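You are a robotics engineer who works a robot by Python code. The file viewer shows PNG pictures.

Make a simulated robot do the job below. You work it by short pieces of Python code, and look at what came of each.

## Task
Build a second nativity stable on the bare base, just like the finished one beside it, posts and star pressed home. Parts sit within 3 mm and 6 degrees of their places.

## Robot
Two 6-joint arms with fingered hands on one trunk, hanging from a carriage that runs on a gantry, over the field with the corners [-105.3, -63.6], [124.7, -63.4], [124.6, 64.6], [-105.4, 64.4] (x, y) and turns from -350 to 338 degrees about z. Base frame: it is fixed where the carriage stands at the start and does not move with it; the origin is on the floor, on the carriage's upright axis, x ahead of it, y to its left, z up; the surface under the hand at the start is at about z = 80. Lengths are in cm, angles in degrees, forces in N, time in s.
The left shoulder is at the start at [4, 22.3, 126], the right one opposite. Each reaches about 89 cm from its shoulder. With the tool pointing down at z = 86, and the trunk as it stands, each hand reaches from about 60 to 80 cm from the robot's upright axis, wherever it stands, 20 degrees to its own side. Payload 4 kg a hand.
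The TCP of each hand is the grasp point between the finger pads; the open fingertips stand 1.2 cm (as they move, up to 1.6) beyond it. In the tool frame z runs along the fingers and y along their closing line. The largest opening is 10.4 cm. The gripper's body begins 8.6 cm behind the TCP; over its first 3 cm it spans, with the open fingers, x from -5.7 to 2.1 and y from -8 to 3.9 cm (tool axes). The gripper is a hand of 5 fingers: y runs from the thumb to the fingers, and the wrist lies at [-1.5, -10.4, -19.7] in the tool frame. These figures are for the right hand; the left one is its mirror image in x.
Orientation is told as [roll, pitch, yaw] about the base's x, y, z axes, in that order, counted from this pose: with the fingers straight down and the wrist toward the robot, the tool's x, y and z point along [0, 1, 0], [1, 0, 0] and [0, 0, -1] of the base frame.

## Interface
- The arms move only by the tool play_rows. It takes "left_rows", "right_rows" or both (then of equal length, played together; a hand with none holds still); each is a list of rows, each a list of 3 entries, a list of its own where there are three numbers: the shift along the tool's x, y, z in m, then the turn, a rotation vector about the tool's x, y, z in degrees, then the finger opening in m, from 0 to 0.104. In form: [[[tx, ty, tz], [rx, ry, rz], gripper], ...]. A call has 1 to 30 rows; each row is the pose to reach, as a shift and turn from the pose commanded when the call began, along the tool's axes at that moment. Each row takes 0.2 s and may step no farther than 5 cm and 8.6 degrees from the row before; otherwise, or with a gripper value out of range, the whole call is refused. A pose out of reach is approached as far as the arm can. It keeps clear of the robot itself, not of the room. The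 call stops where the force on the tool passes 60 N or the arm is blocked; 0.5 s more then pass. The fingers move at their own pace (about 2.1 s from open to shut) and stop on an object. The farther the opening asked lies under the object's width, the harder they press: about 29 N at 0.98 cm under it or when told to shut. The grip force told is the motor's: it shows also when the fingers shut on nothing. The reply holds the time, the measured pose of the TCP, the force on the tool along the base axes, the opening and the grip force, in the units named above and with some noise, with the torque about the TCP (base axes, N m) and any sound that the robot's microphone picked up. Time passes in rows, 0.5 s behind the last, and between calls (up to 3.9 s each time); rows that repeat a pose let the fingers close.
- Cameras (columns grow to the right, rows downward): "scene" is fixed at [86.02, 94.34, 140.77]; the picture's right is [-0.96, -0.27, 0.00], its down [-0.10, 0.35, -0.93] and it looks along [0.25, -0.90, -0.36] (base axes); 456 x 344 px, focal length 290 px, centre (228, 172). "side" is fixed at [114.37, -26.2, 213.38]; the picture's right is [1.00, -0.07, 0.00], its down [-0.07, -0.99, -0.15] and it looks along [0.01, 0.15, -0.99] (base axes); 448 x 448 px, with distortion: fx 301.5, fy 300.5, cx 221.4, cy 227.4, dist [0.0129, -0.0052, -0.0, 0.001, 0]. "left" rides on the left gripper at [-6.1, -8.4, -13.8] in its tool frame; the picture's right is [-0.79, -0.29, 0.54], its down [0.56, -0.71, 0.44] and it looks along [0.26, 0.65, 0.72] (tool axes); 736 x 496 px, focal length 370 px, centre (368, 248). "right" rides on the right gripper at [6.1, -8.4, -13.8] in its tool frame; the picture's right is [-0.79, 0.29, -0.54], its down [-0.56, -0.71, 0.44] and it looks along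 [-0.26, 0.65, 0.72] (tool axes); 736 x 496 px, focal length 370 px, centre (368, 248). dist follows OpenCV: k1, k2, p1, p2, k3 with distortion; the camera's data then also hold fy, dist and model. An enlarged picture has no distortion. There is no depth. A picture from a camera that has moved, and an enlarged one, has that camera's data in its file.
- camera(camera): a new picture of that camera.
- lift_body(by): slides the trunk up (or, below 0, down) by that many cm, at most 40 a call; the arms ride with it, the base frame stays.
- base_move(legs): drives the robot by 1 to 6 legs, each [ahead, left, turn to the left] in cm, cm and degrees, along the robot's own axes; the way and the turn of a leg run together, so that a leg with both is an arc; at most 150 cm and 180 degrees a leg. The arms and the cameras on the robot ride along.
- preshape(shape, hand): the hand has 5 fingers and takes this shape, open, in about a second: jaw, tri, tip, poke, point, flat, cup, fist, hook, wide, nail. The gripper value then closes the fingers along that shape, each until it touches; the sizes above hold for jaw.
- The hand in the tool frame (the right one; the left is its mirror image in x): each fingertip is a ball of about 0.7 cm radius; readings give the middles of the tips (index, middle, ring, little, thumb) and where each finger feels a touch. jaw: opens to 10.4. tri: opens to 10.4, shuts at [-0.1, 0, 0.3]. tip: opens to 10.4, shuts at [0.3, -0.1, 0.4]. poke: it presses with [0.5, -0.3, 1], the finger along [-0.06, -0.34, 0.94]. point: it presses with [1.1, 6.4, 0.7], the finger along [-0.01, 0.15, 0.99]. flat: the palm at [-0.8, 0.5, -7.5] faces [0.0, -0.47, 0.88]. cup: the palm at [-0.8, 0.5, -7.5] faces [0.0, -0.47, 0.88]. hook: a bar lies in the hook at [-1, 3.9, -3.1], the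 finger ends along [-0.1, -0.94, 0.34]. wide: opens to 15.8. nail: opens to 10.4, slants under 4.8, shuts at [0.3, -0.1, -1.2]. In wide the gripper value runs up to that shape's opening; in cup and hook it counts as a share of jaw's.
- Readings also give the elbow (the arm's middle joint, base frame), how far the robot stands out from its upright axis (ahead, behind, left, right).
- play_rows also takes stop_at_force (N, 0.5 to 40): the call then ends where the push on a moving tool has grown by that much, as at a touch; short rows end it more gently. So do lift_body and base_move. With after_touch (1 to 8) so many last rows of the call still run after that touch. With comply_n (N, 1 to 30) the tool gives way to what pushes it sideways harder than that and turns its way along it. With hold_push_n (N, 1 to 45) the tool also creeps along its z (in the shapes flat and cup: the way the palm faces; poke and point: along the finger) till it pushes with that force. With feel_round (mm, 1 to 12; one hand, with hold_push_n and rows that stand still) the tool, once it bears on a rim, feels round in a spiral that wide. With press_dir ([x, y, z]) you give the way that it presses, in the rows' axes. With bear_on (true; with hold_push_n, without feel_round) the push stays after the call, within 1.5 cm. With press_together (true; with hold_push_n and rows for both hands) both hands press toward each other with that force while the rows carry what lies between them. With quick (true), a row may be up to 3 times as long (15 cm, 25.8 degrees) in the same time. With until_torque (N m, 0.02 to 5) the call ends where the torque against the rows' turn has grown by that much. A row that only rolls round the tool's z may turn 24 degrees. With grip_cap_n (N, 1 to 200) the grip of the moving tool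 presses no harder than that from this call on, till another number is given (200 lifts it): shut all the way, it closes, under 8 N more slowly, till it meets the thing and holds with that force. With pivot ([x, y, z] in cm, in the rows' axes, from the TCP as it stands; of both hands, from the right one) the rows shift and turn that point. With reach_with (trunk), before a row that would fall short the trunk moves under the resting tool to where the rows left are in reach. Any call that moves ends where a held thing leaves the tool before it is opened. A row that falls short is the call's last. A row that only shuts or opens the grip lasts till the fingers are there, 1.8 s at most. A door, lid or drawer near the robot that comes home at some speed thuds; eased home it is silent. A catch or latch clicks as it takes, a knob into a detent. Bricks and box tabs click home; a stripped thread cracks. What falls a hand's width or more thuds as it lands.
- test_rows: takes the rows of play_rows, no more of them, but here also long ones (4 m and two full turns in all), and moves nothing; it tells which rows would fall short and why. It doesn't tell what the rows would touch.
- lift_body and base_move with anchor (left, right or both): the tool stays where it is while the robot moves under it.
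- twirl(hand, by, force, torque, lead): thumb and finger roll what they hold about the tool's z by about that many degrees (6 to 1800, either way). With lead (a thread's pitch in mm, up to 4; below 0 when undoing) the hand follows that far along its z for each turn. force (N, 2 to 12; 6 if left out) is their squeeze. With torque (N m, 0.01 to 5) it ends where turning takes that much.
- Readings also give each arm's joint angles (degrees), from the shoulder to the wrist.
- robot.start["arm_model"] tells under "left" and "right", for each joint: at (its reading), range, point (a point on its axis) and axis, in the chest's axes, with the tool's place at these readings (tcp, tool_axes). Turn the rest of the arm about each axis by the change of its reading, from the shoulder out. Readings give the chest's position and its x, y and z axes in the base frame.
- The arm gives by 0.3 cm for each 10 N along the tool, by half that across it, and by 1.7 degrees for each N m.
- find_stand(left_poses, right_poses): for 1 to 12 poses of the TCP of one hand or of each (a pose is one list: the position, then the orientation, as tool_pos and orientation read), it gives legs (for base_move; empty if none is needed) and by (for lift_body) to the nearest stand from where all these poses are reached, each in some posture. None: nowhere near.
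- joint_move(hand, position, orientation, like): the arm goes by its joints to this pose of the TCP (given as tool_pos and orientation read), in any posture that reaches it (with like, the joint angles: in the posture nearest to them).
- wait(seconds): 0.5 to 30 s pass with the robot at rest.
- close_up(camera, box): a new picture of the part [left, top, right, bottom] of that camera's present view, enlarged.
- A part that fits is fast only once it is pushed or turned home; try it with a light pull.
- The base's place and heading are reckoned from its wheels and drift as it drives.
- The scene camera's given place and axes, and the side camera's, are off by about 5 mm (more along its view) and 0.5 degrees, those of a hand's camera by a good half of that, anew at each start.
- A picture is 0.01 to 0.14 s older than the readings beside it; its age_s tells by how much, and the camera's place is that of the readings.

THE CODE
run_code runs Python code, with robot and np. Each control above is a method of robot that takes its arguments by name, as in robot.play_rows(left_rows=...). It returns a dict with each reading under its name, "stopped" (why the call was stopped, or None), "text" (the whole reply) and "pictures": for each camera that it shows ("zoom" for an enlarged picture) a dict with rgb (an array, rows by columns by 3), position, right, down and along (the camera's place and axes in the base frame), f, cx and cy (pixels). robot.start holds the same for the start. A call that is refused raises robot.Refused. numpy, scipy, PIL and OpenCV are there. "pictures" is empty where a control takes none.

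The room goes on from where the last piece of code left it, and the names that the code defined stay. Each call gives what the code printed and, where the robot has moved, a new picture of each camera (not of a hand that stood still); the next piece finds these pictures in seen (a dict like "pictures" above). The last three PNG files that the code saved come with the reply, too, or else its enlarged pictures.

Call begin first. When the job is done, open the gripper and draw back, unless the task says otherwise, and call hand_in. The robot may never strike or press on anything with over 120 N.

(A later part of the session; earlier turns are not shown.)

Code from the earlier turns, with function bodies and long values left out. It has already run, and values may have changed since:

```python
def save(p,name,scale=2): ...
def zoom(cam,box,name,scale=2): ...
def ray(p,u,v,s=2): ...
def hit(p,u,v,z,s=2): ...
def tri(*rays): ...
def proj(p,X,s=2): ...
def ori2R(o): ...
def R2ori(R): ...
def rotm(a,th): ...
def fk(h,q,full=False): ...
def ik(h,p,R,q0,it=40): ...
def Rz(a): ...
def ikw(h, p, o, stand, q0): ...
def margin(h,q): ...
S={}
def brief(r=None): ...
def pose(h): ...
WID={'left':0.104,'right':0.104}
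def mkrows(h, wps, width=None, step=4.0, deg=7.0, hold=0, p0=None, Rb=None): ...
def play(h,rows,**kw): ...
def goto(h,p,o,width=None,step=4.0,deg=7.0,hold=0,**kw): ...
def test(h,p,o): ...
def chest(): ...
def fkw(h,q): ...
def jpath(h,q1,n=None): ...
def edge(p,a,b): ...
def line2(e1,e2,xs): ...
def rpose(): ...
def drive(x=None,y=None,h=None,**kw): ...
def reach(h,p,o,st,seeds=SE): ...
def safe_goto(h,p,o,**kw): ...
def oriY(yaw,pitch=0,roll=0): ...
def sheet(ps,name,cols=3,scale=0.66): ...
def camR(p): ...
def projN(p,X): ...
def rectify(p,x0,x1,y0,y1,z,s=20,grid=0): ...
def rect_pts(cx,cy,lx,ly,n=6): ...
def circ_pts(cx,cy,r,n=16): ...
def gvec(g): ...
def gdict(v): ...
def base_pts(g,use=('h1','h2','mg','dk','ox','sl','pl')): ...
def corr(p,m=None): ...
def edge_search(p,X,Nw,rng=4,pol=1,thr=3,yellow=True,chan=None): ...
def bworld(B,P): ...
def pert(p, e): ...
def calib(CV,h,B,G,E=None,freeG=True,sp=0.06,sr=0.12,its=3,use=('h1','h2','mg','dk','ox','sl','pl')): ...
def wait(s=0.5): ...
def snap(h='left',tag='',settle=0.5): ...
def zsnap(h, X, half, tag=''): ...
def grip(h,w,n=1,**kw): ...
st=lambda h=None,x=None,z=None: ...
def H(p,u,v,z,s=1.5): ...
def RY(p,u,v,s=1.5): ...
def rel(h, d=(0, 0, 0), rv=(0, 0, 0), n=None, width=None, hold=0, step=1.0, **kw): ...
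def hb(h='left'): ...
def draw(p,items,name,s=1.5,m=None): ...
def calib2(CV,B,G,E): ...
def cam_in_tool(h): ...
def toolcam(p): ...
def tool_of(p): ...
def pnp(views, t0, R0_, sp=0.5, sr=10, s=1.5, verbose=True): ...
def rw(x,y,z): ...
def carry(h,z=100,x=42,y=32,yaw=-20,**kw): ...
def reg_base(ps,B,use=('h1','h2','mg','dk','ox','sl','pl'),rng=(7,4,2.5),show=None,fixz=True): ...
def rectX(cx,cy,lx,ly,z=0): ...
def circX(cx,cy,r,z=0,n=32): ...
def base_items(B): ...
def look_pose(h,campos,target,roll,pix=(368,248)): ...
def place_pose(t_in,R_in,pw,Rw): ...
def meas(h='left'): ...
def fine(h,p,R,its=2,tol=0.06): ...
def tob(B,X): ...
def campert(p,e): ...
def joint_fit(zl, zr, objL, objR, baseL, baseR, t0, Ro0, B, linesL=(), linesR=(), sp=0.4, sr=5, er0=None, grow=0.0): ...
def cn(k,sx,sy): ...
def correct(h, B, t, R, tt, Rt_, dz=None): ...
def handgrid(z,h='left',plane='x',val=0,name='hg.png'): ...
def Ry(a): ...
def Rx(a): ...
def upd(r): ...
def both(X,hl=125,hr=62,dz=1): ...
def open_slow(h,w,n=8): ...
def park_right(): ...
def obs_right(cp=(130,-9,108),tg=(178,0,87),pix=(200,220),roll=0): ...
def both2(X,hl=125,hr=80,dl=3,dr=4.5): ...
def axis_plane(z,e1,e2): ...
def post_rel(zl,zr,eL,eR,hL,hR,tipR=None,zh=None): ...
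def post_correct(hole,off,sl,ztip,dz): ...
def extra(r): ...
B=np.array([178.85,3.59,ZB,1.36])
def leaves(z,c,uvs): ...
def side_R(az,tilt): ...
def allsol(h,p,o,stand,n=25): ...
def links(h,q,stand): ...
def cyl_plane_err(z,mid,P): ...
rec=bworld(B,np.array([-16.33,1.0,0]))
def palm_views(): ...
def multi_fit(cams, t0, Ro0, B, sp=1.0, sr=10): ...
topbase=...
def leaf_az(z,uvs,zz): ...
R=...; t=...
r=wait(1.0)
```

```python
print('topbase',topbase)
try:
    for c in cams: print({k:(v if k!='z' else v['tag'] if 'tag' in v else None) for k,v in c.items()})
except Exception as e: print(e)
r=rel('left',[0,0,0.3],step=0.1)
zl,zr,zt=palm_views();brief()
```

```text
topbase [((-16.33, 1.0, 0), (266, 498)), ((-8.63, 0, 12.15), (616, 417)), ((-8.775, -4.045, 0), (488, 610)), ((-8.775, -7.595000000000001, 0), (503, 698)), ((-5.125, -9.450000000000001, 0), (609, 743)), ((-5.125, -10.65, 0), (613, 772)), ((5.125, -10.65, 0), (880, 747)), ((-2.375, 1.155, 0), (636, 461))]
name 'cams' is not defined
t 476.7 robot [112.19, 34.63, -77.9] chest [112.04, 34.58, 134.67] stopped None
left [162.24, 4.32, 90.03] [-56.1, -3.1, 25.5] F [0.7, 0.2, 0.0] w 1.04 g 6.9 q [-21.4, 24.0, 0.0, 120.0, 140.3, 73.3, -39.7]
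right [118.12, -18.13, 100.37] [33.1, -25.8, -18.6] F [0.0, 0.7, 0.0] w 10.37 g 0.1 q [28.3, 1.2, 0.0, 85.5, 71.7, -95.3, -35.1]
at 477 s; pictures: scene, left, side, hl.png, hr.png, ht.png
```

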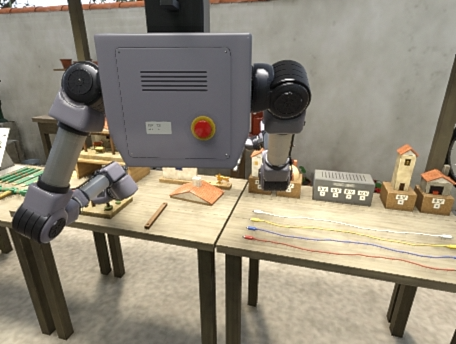

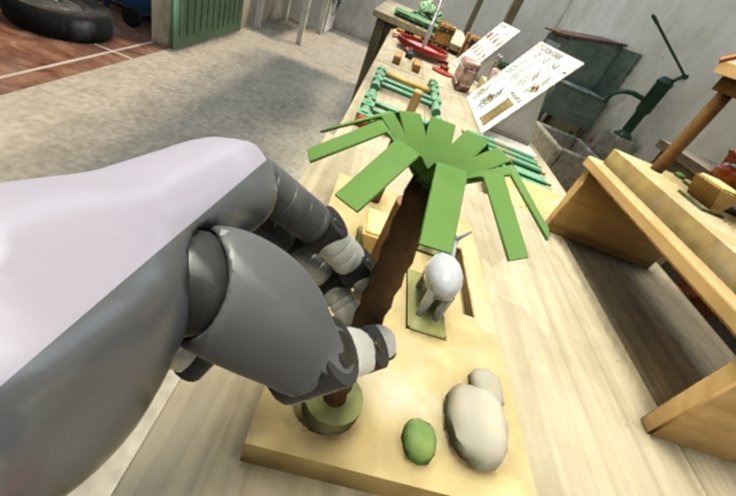

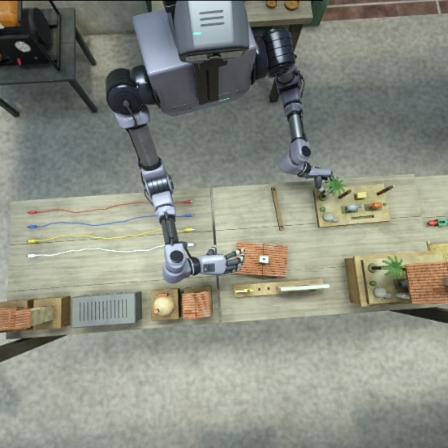

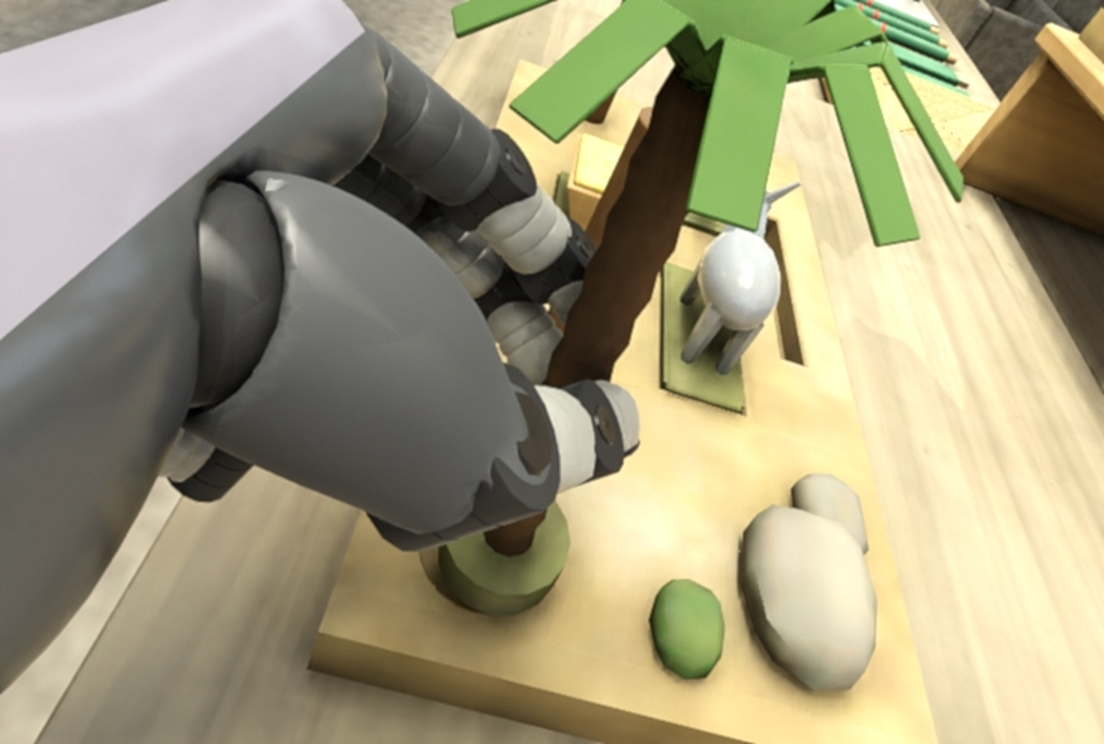

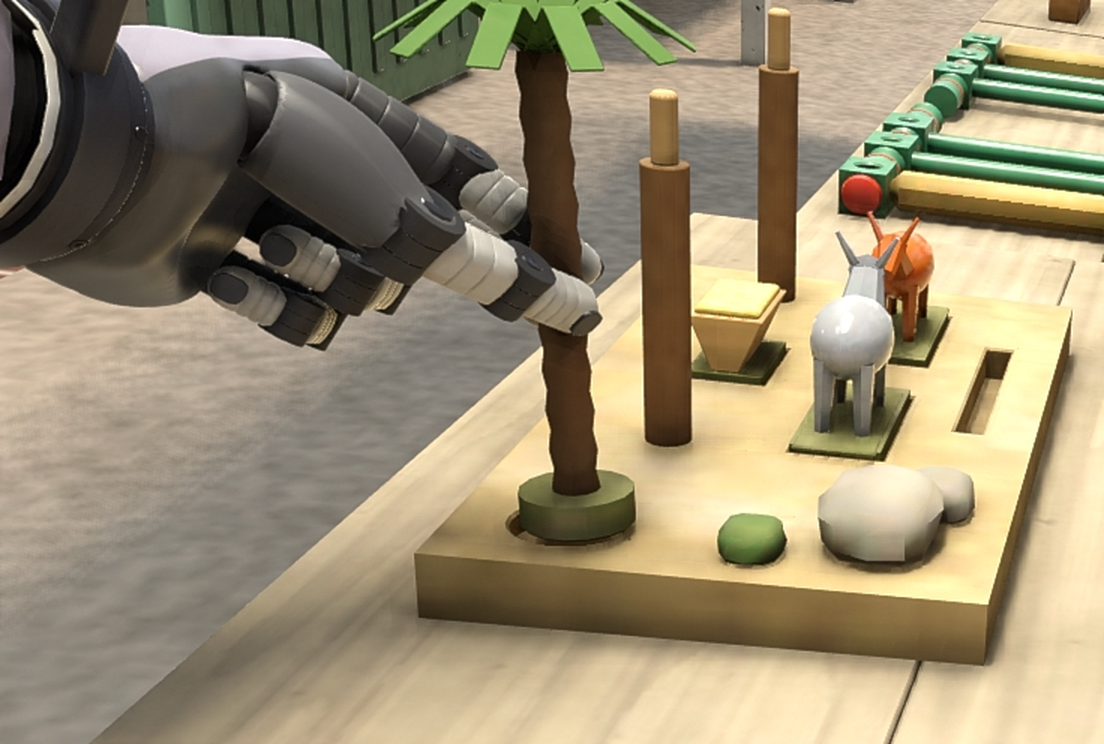

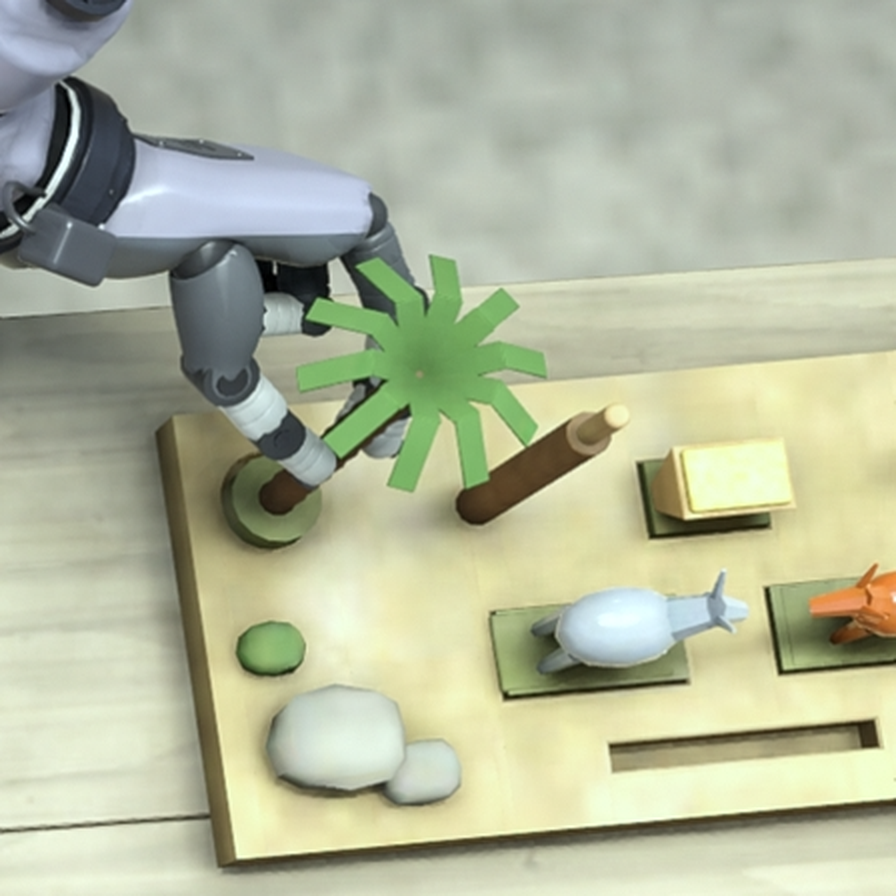

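```python
zt['hand']=None
HF=1.0
baseR=[((-8.63,0,12.15),(663,94)),((8.63,0,12.15),(779,11)),((-8.63,0,0),(668,438)),((-5.125,-9.45,0),(954,432)),((-5.125,-10.65,0),(983,434)),((5.125,-9.45,0),(987,350)),((5.125,-10.65,0),(1012,352)),((-8.775,-4.045,0),(789,451)),((-8.775,-7.595,0),(886,461))]
baseL=[((-8.775,-4.045,0),(659,390)),((-8.775,-7.595,0),(746,415)),((-5.125,-9.45,0),(783,360)),((-5.125,-10.65,0),(805,366))]
cams=[dict(z=zr,s=1.5,base=baseR,obj=[((0,0,HF),(577,489))],lines=[((0,0,0),(0,0,10),(542,60)),((0,0,0),(0,0,10),(566,380))],sd=(0.5,0.5)),
      dict(z=zl,s=1.5,base=baseL,obj=[((0,0,HF),(511,541))],lines=[((0,0,0),(0,0,10),(648,212))],sd=(0.15,0.2)),
      dict(z=zt,s=2,base=topbase,obj=[((0,0,16.3),(419,374)),((0,0,HF),(277,498))],sd=(0.5,0.5))]
t,R,x=multi_fit(cams,np.array([-16.33,1.0,0.3]),np.eye(3),B)
```

```text
res [ 0.  2.  2.  1.  1.  3. -1. -1. -1. -1.  2.  1. -1. -3.  3. -2. -5. -0.  0.  0.  1. -2. -4. -3. -2. -1.  0.  2. -3. -1.  2.  1. -5.  1. -6. -2.  3.
  4.  0. -2.  2.  0. -0. -0.  4. -2. -2. -1.  1.  3. -0. -1. -1.]
cams [[-0.44  0.48  0.16  0.33  0.2  -0.19]
 [ 0.11  0.18  0.05  0.02 -0.33  0.44]
 [-0.13 -0.78 -0.55 -0.38  0.24  0.03]]
obj [-16.54   0.59   0.1 ] rot [-2.82 -0.79 -0.  ] sd [ 0.08  0.05  0.1   0.24  0.43 10.  ]
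at 477 s; pictures: none, as the robot has not moved
```

```python
r=correct('left',B,t,R,[-16.30,1.0,0],Rz(2.5),dz=0.2)
zl,zr,zt=palm_views();brief()
```

```text
t 477.9 robot [112.19, 34.63, -77.9] chest [112.04, 34.59, 134.67] stopped None
left [162.71, 4.3, 90.2] [-53.0, -3.5, 27.8] F [0.2, 0.7, -0.7] w 0.82 g 7.0 q [-19.3, 24.0, 0.0, 120.1, 142.0, 78.2, -42.9]
right [118.05, -18.04, 100.33] [33.1, -25.8, -18.6] F [0.5, 0.0, -0.3] w 10.37 g 0.1 q [28.3, 1.2, 0.0, 85.5, 71.7, -95.3, -35.1]
at 478 s; pictures: scene, left, side, hl.png, hr.png, ht.png
```

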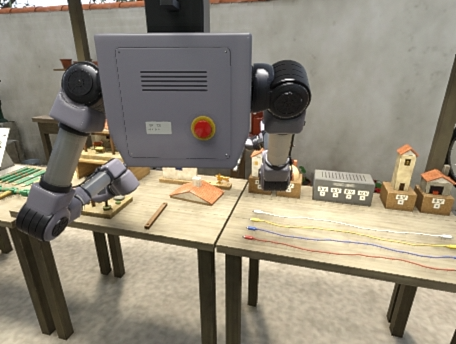

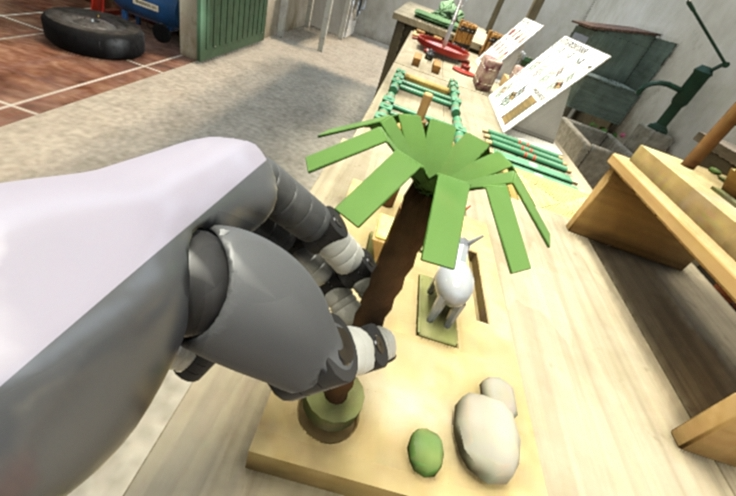

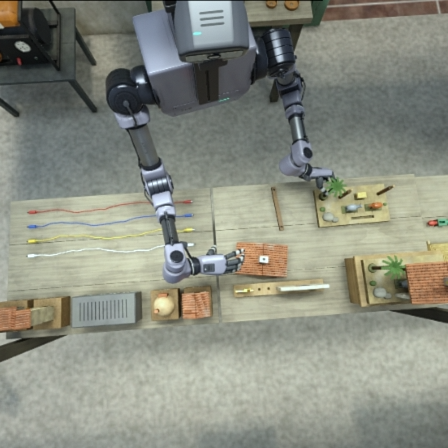

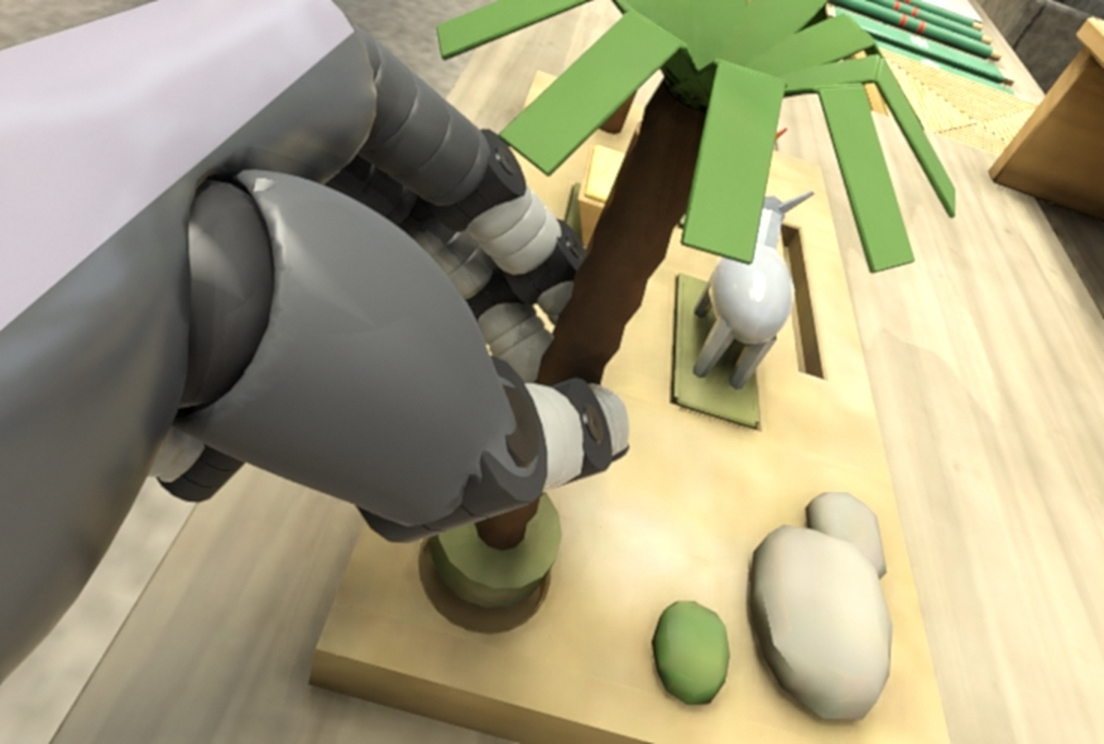

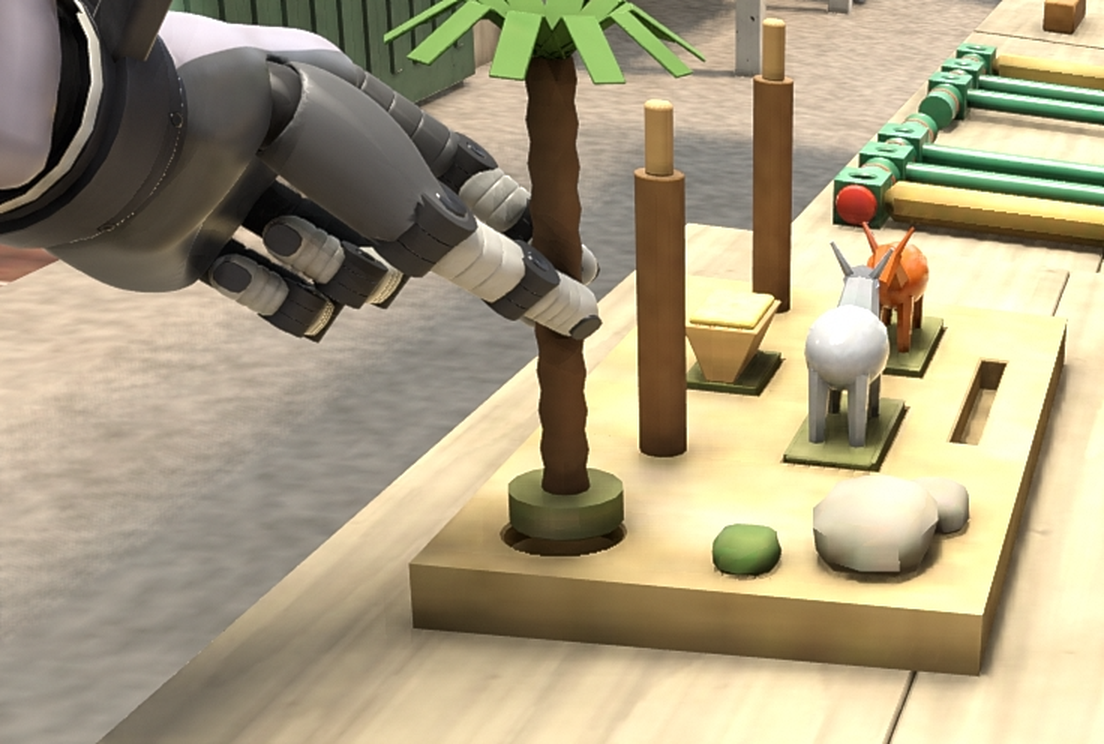

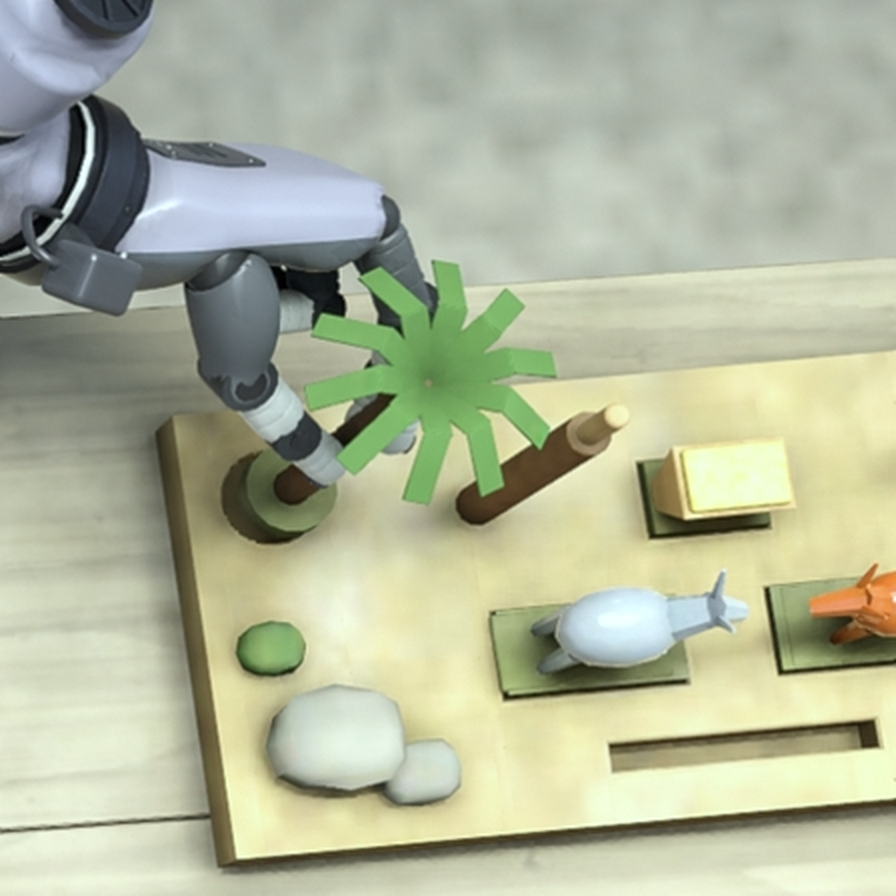

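```python
zt['hand']=None
RC=(-16.33,1.0,0)
baseR=[(RC,(563,533)),((-8.63,0,12.15),(658,104)),((8.63,0,12.15),(774,21)),((-8.63,0,0),(663,449)),((-5.125,-9.45,0),(949,442)),((-5.125,-10.65,0),(977,444)),((5.125,-9.45,0),(981,360)),((5.125,-10.65,0),(1006,362)),((-8.775,-4.045,0),(783,461)),((-8.775,-7.595,0),(880,471))]
baseL=[(RC,(485,573)),((-8.775,-4.045,0),(671,403)),((-8.775,-7.595,0),(762,431)),((-5.125,-9.45,0),(801,372)),((-5.125,-10.65,0),(825,378))]
cams=[dict(z=zr,s=1.5,base=baseR,obj=[((0,0,HF),(565.5,489))],lines=[((0,0,0),(0,0,10),(551,70)),((0,0,0),(0,0,10),(562,380))],sd=(0.5,0.5)),
      dict(z=zl,s=1.5,base=baseL,obj=[((0,0,HF),(501,536))],lines=[((0,0,0),(0,0,10),(640,212))],sd=(0.15,0.2)),
      dict(z=zt,s=2,base=topbase,obj=[((0,0,16.3),(428,383)),((0,0,HF),(290,489))],sd=(0.5,0.5))]
t,R,x=multi_fit(cams,np.array([-16.33,1.0,0.3]),np.eye(3),B)
```

```text
res [ 1.  2. -0. -2.  2.  2. -0.  2. -2. -1. -1. -0.  3.  1. -1. -3.  3. -2. -4.  0.  1.  1.  1. -0. -3. -2. -0. -5. -3.  2. -1.  2. -2. -0.  3.  2. -4.
  1. -5. -0.  1.  4.  0. -2.  2.  0. -0. -0.  4. -2. -1. -1.  1.  3. -0. -2. -1.]
cams [[-0.51  0.29  0.12  0.18  0.27 -0.19]
 [ 0.12  0.13  0.25 -0.05 -0.23  0.62]
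 [-0.14 -0.7  -0.44 -0.32  0.26  0.08]]
obj [-15.96   0.97   0.23] rot [-0.03 -2.18 -0.  ] sd [ 0.08  0.04  0.09  0.29  0.35 10.  ]
at 478 s; pictures: none, as the robot has not moved
```

```python
r=correct('left',B,t,R,[-16.30,1.0,0],np.eye(3),dz=0.0)
snap('left');zl=zsnap('left',rec+[0,0,0.5],62,'hl');snap('right',settle=0);zr=zsnap('right',rec+[0,0,0.5],42,'hr');zt=zoom('side',[300,155,375,230],'ht');brief()
```

```text
t 479.0 robot [112.19, 34.63, -77.9] chest [112.03, 34.58, 134.67] stopped None
left [162.69, 4.35, 90.2] [-52.1, -1.7, 27.9] F [1.1, -0.9, -0.6] w 0.82 g 7.0 q [-19.2, 25.9, 0.0, 120.6, 145.6, 79.3, -42.3]
right [118.04, -18.04, 100.33] [33.1, -25.8, -18.6] F [0.3, 0.2, 0.3] w 10.37 g 0.0 q [28.3, 1.2, 0.0, 85.5, 71.7, -95.3, -35.1]
at 479 s; pictures: scene, side, hl.png, hr.png, ht.png
```

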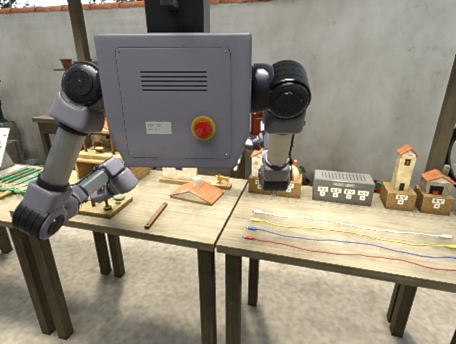

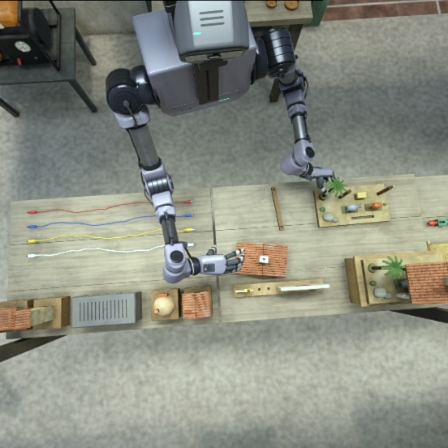

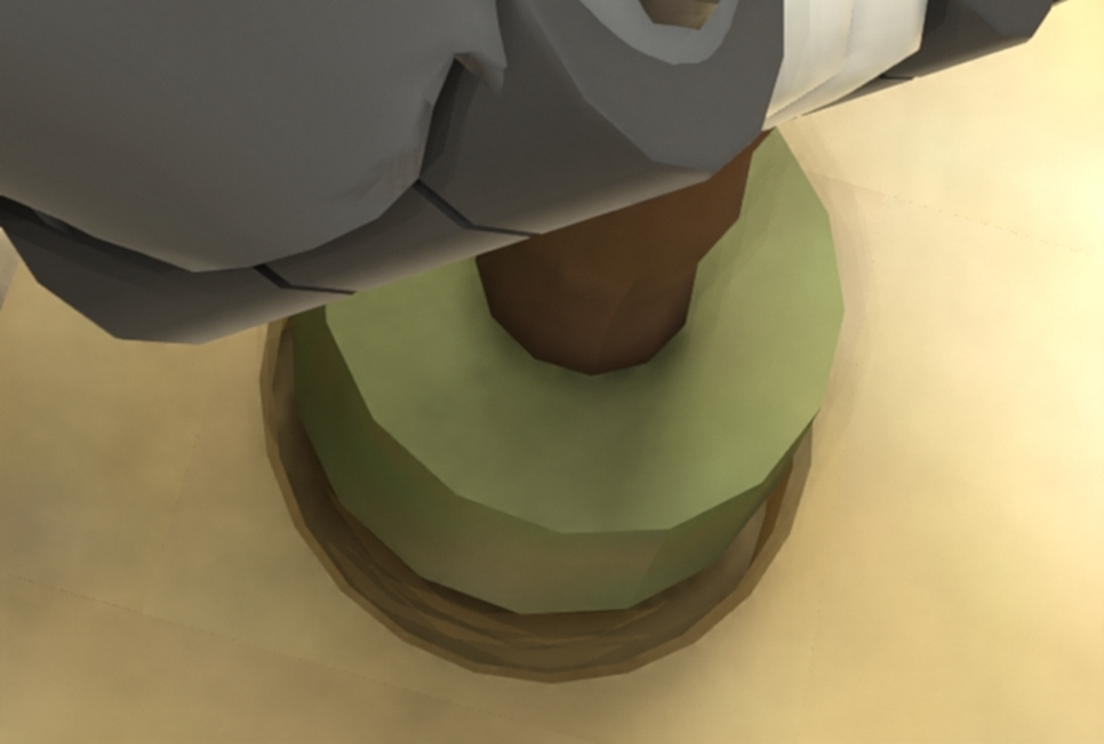

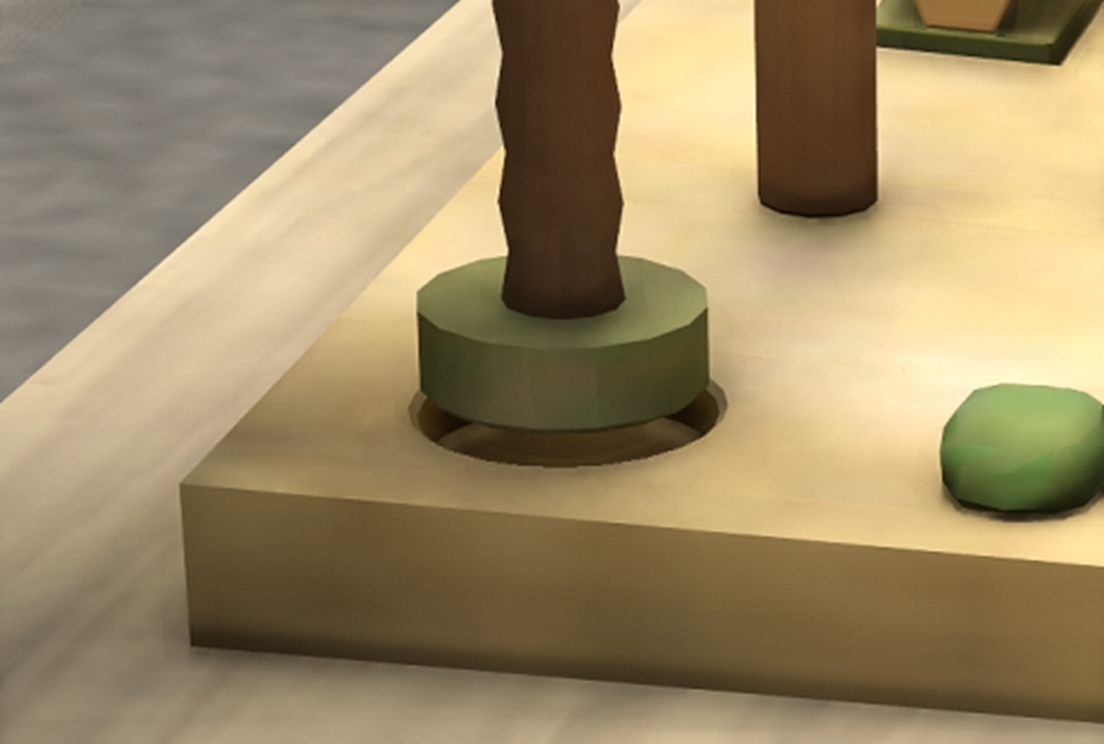

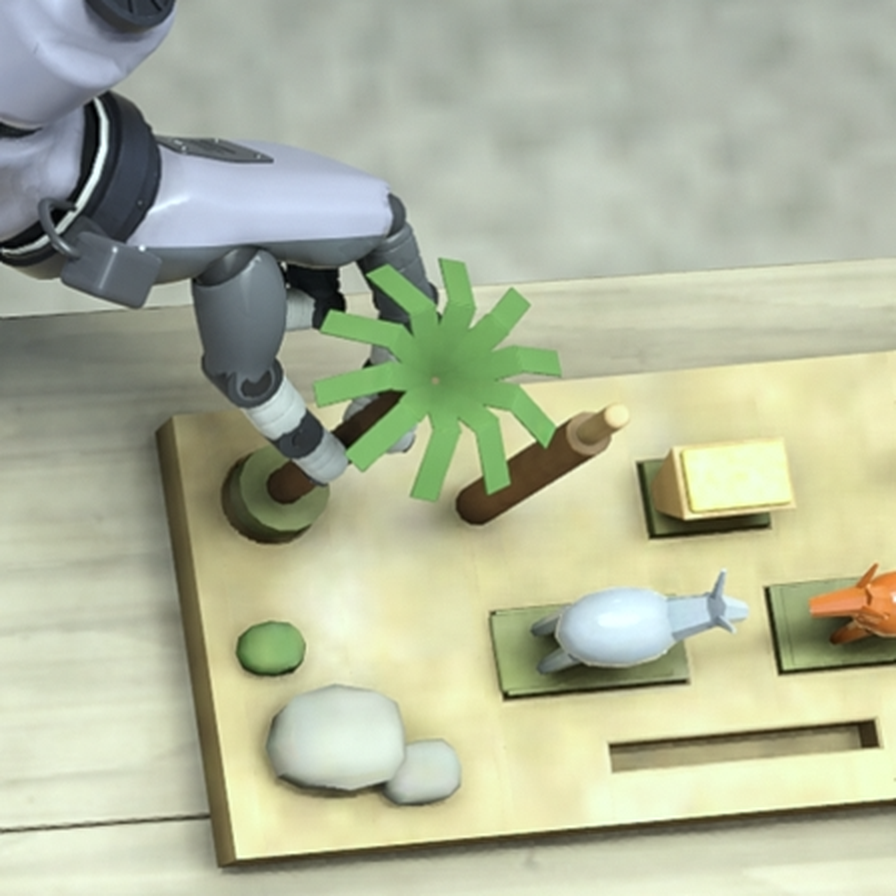

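```python
r=rel('left',[-0.07,-0.07,-0.1]);print(pose('left')[0])
r=rel('left',[0,0,-0.4],step=0.1,hold=1,stop_at_force=3);print(pose('left')[0],r['stopped'])
snap('left');zl=zsnap('left',rec+[0,0,0.5],62,'hl');snap('right',settle=0);zr=zsnap('right',rec+[0,0,0.5],42,'hr');zt=zoom('side',[300,155,375,230],'ht');brief()
```

```text
[162.53   4.31  90.12]
[162.52   4.18  89.73] None
t 481.3 robot [112.19, 34.63, -77.9] chest [112.05, 34.58, 134.67] stopped None
left [162.53, 4.19, 89.72] [-52.1, -1.7, 27.9] F [0.6, 0.6, 0.7] w 1.09 g 7.2 q [-19.1, 25.0, 0.0, 119.7, 144.9, 78.5, -42.3]
right [118.06, -18.04, 100.33] [33.1, -25.8, -18.6] F [-0.4, 0.7, -0.6] w 10.37 g 0.0 q [28.3, 1.2, 0.0, 85.5, 71.7, -95.3, -35.1]
at 481 s; pictures: scene, left, side, hl.png, hr.png, ht.png
```

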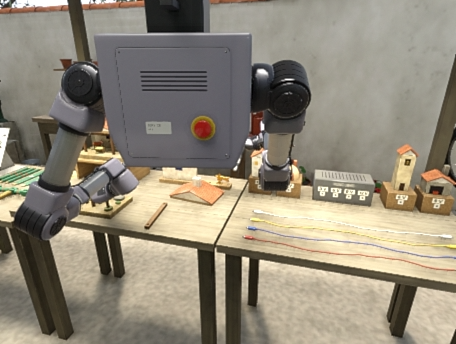

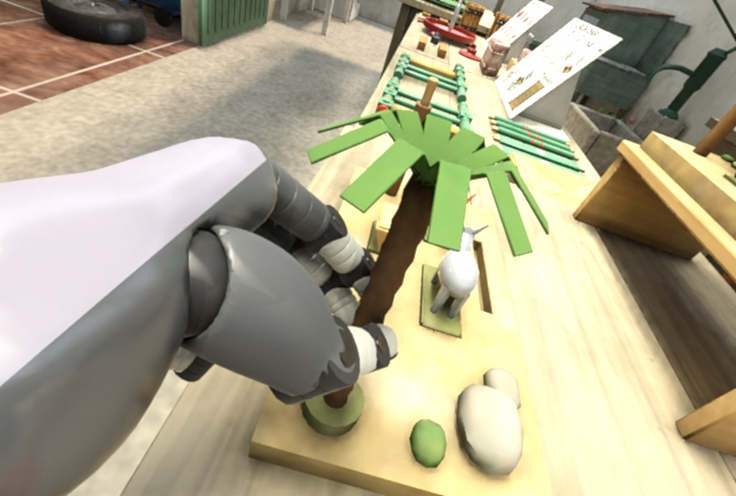

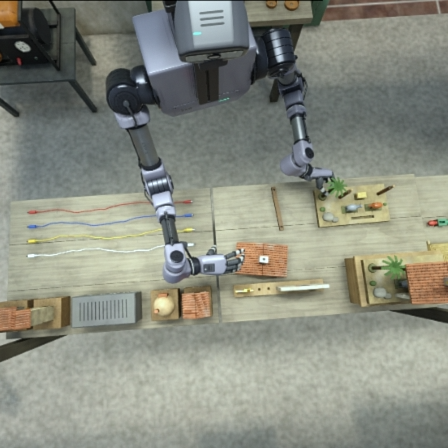

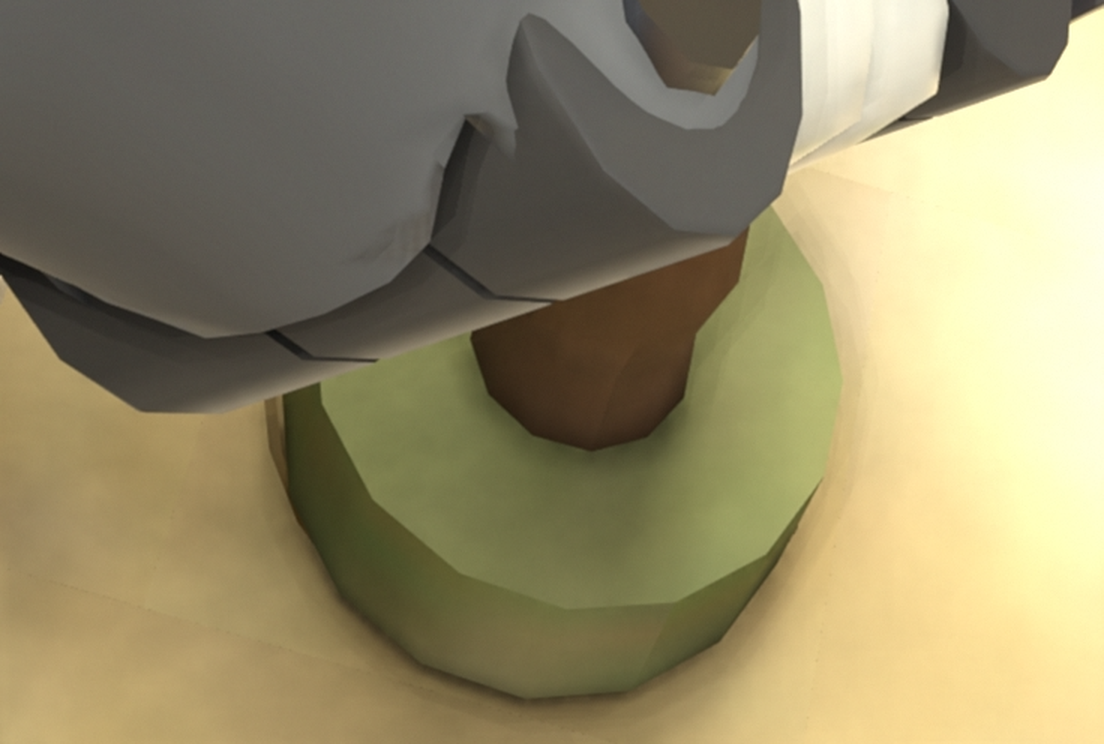

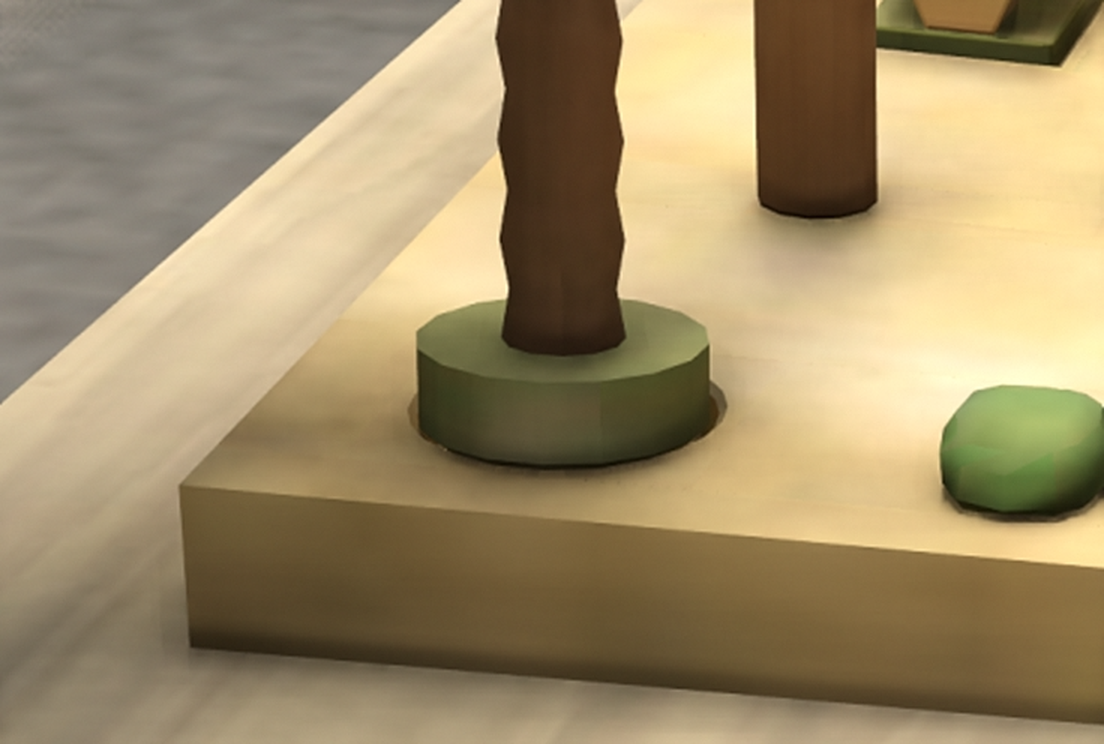

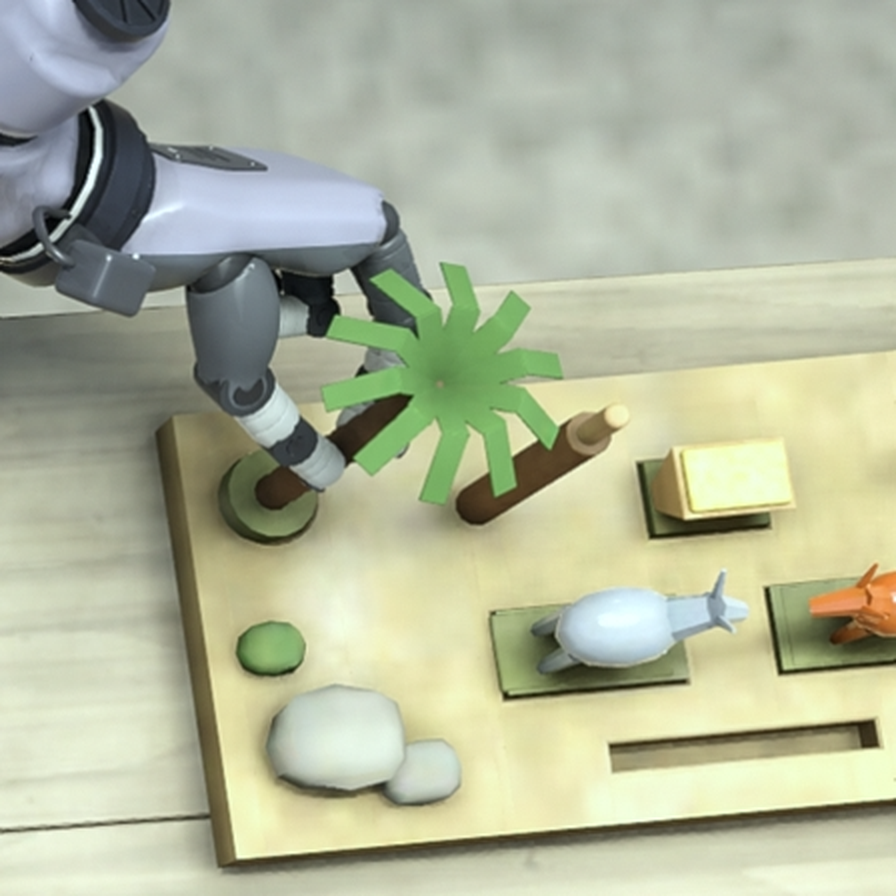

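```python
def path(h,wps,width=None,**kw):
    # wps: list of (d, rv) world-relative to the commanded pose at the start
    p0,Rb=pose(h);w=WID[h] if width is None else width
    rows=[[(Rb.T@np.array(d,float)/100).tolist(),(Rb.T@np.array(rv,float)).tolist(),float(w)] for d,rv in wps]
    return play(h,rows,**kw)
print(WID)
wps=[((0,0,0.1),(0,0,0)),((0.02,0.01,0.15),(0.2,-0.8,0)),((0.05,0.03,0.15),(0.4,-1.6,0)),((0.07,0.04,0.1),(0.4,-1.8,0))]
wps+=[((0.07,0.04,0.1-0.1*i),(0.4,-1.8,0)) for i in range(1,5)]
r=path('left',wps,stop_at_force=3.5);print(pose('left')[0],r['stopped'])
snap('left');zl=zsnap('left',rec+[0,0,0.5],62,'hl');snap('right',settle=0);zr=zsnap('right',rec+[0,0,0.5],42,'hr');zt=zoom('side',[300,155,375,230],'ht');brief()
```

```text
{'left': 0.0, 'right': 0.104}
[162.63   4.33  89.41] None
t 483.8 robot [112.19, 34.63, -77.9] chest [112.04, 34.58, 134.67] stopped None
left [162.64, 4.33, 89.42] [-52.5, -3.2, 27.8] F [-0.1, 0.4, -0.3] w 1.01 g 6.9 q [-19.1, 23.7, 0.0, 118.8, 142.3, 77.4, -42.8]
right [118.05, -18.04, 100.33] [33.1, -25.8, -18.6] F [0.2, 0.8, 0.4] w 10.37 g 0.2 q [28.3, 1.2, 0.0, 85.5, 71.7, -95.3, -35.1]
at 484 s; pictures: scene, left, side, hl.png, hr.png, ht.png
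```

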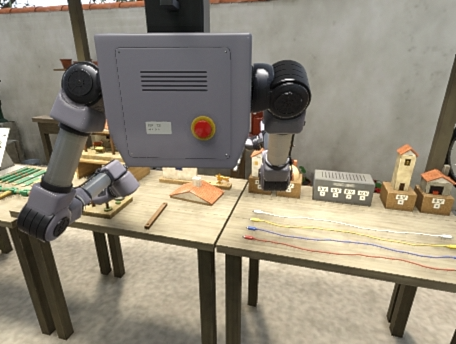

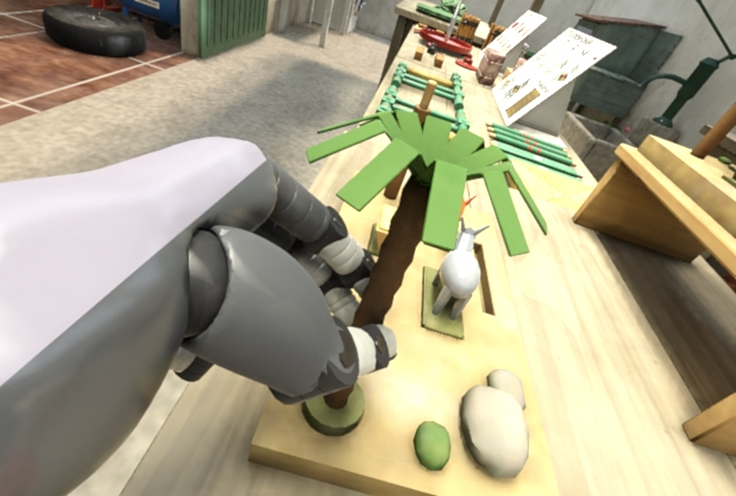

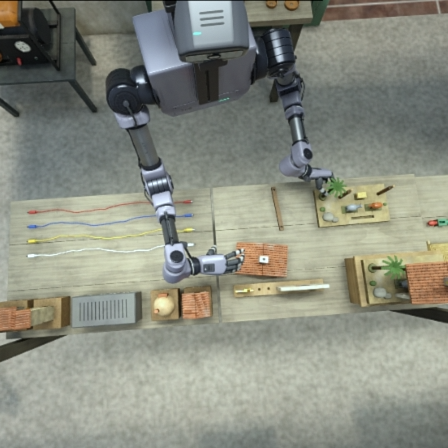

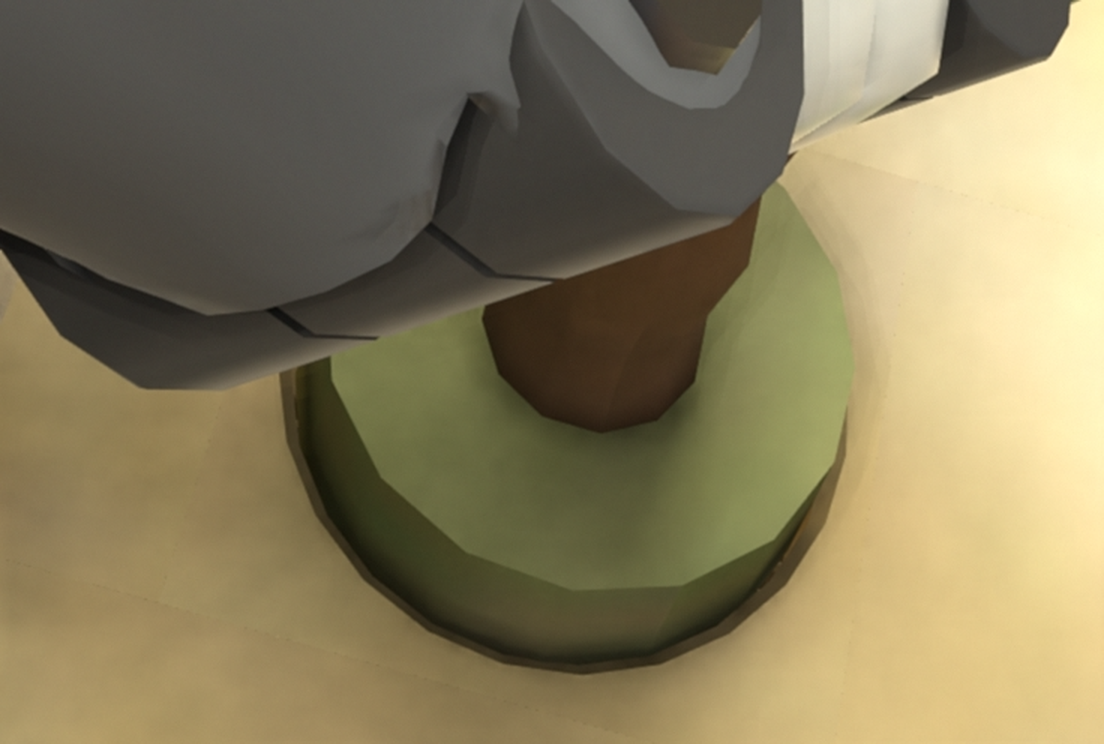

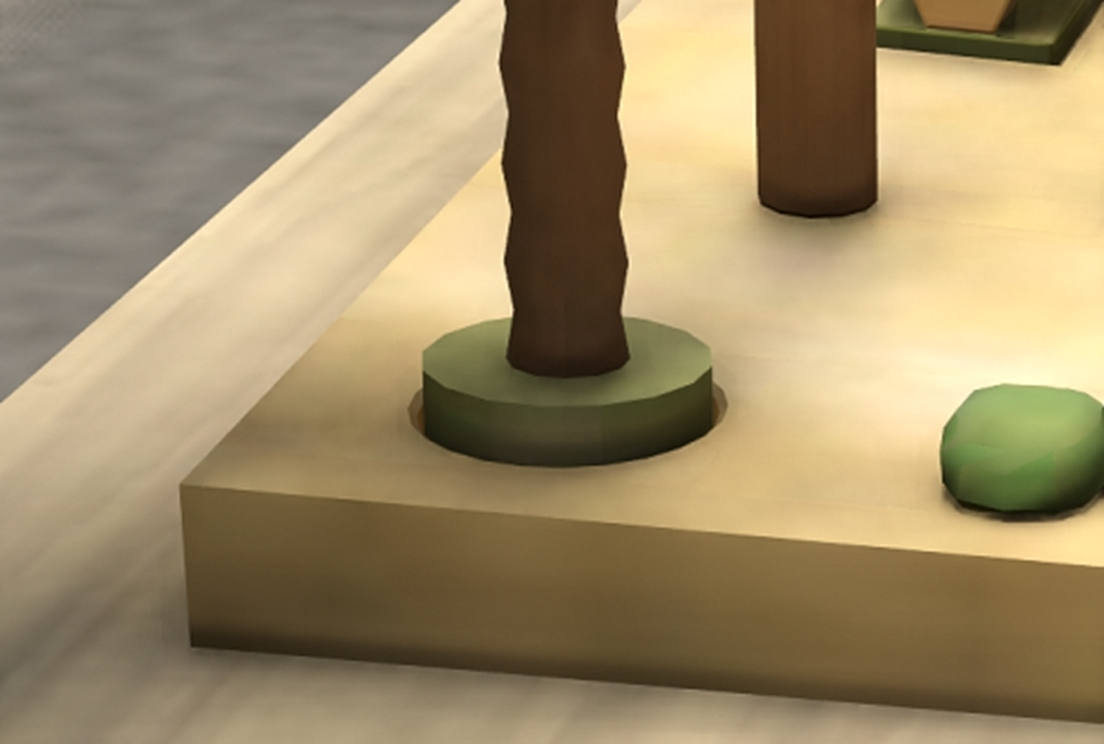

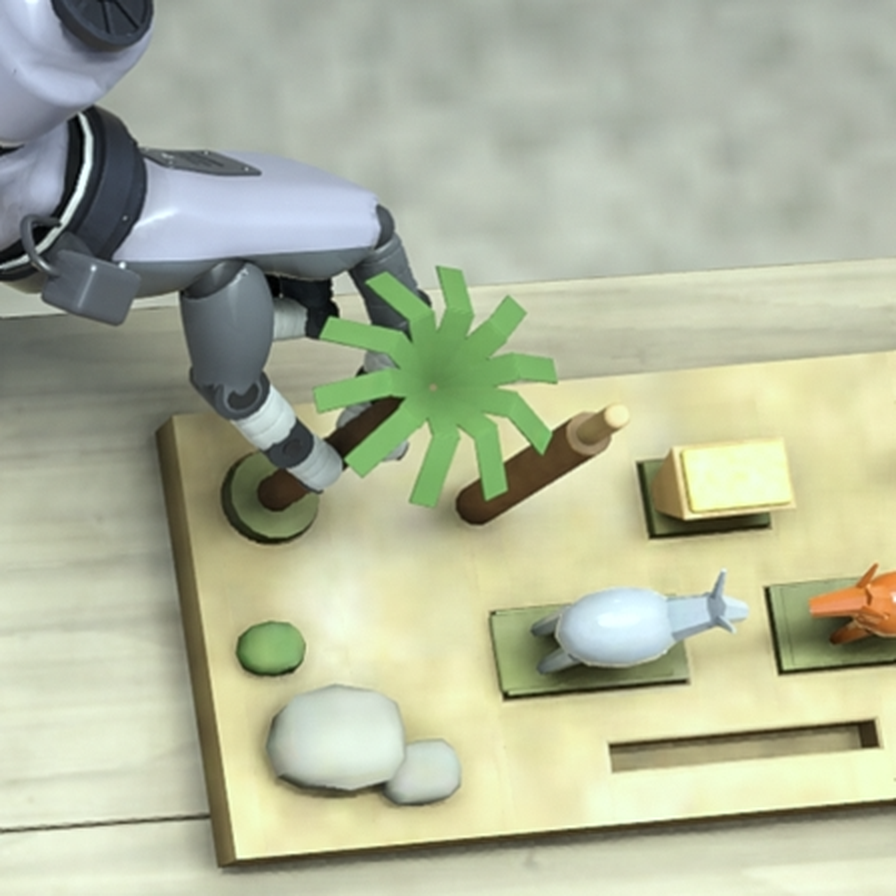

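```python
wps=[((-0.03*min(i,4),-0.015*min(i,4),-0.08*i),(0,-0.2*min(i,4),0)) for i in range(1,7)]
r=path('left',wps+[wps[-1]],stop_at_force=3);print(pose('left')[0],r['stopped']);extra(r)
r=wait(1);print([l for l in r['text'].split('\n') if 'left_mean' in l])
snap('left');zl=zsnap('left',rec+[0,0,0.5],62,'hl');snap('right',settle=0);zr=zsnap('right',rec+[0,0,0.5],42,'hr');zt=zoom('side',[300,155,375,230],'ht');brief()
```

```text
STOPPED: stopped in row 7 (left hand): the force on the tool changed by as much as was asked; the commanded pose now lies on the row's line, as far along as the tool got
[162.4    4.27  89.17] stopped in row 7 (left hand): the force on the tool changed by as much as was asked; the commanded pose now lies on the row's line, as far along as the tool got
['left_mean force: [-0.51, -0.28, 1.27]']
t 487.1 robot [112.19, 34.63, -77.9] chest [112.04, 34.57, 134.67] stopped None
left [162.4, 4.27, 89.17] [-52.6, -3.7, 27.8] F [-1.1, -0.6, 1.6] w 0.84 g 6.7 q [-19.1, 22.7, 0.0, 118.5, 141.0, 76.8, -43.0]
right [118.05, -18.06, 100.33] [33.1, -25.8, -18.6] F [-0.1, 0.2, 0.4] w 10.37 g 0.1 q [28.3, 1.2, 0.0, 85.5, 71.7, -95.3, -35.1]
at 487 s; pictures: scene, side, hl.png, hr.png, ht.png
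```

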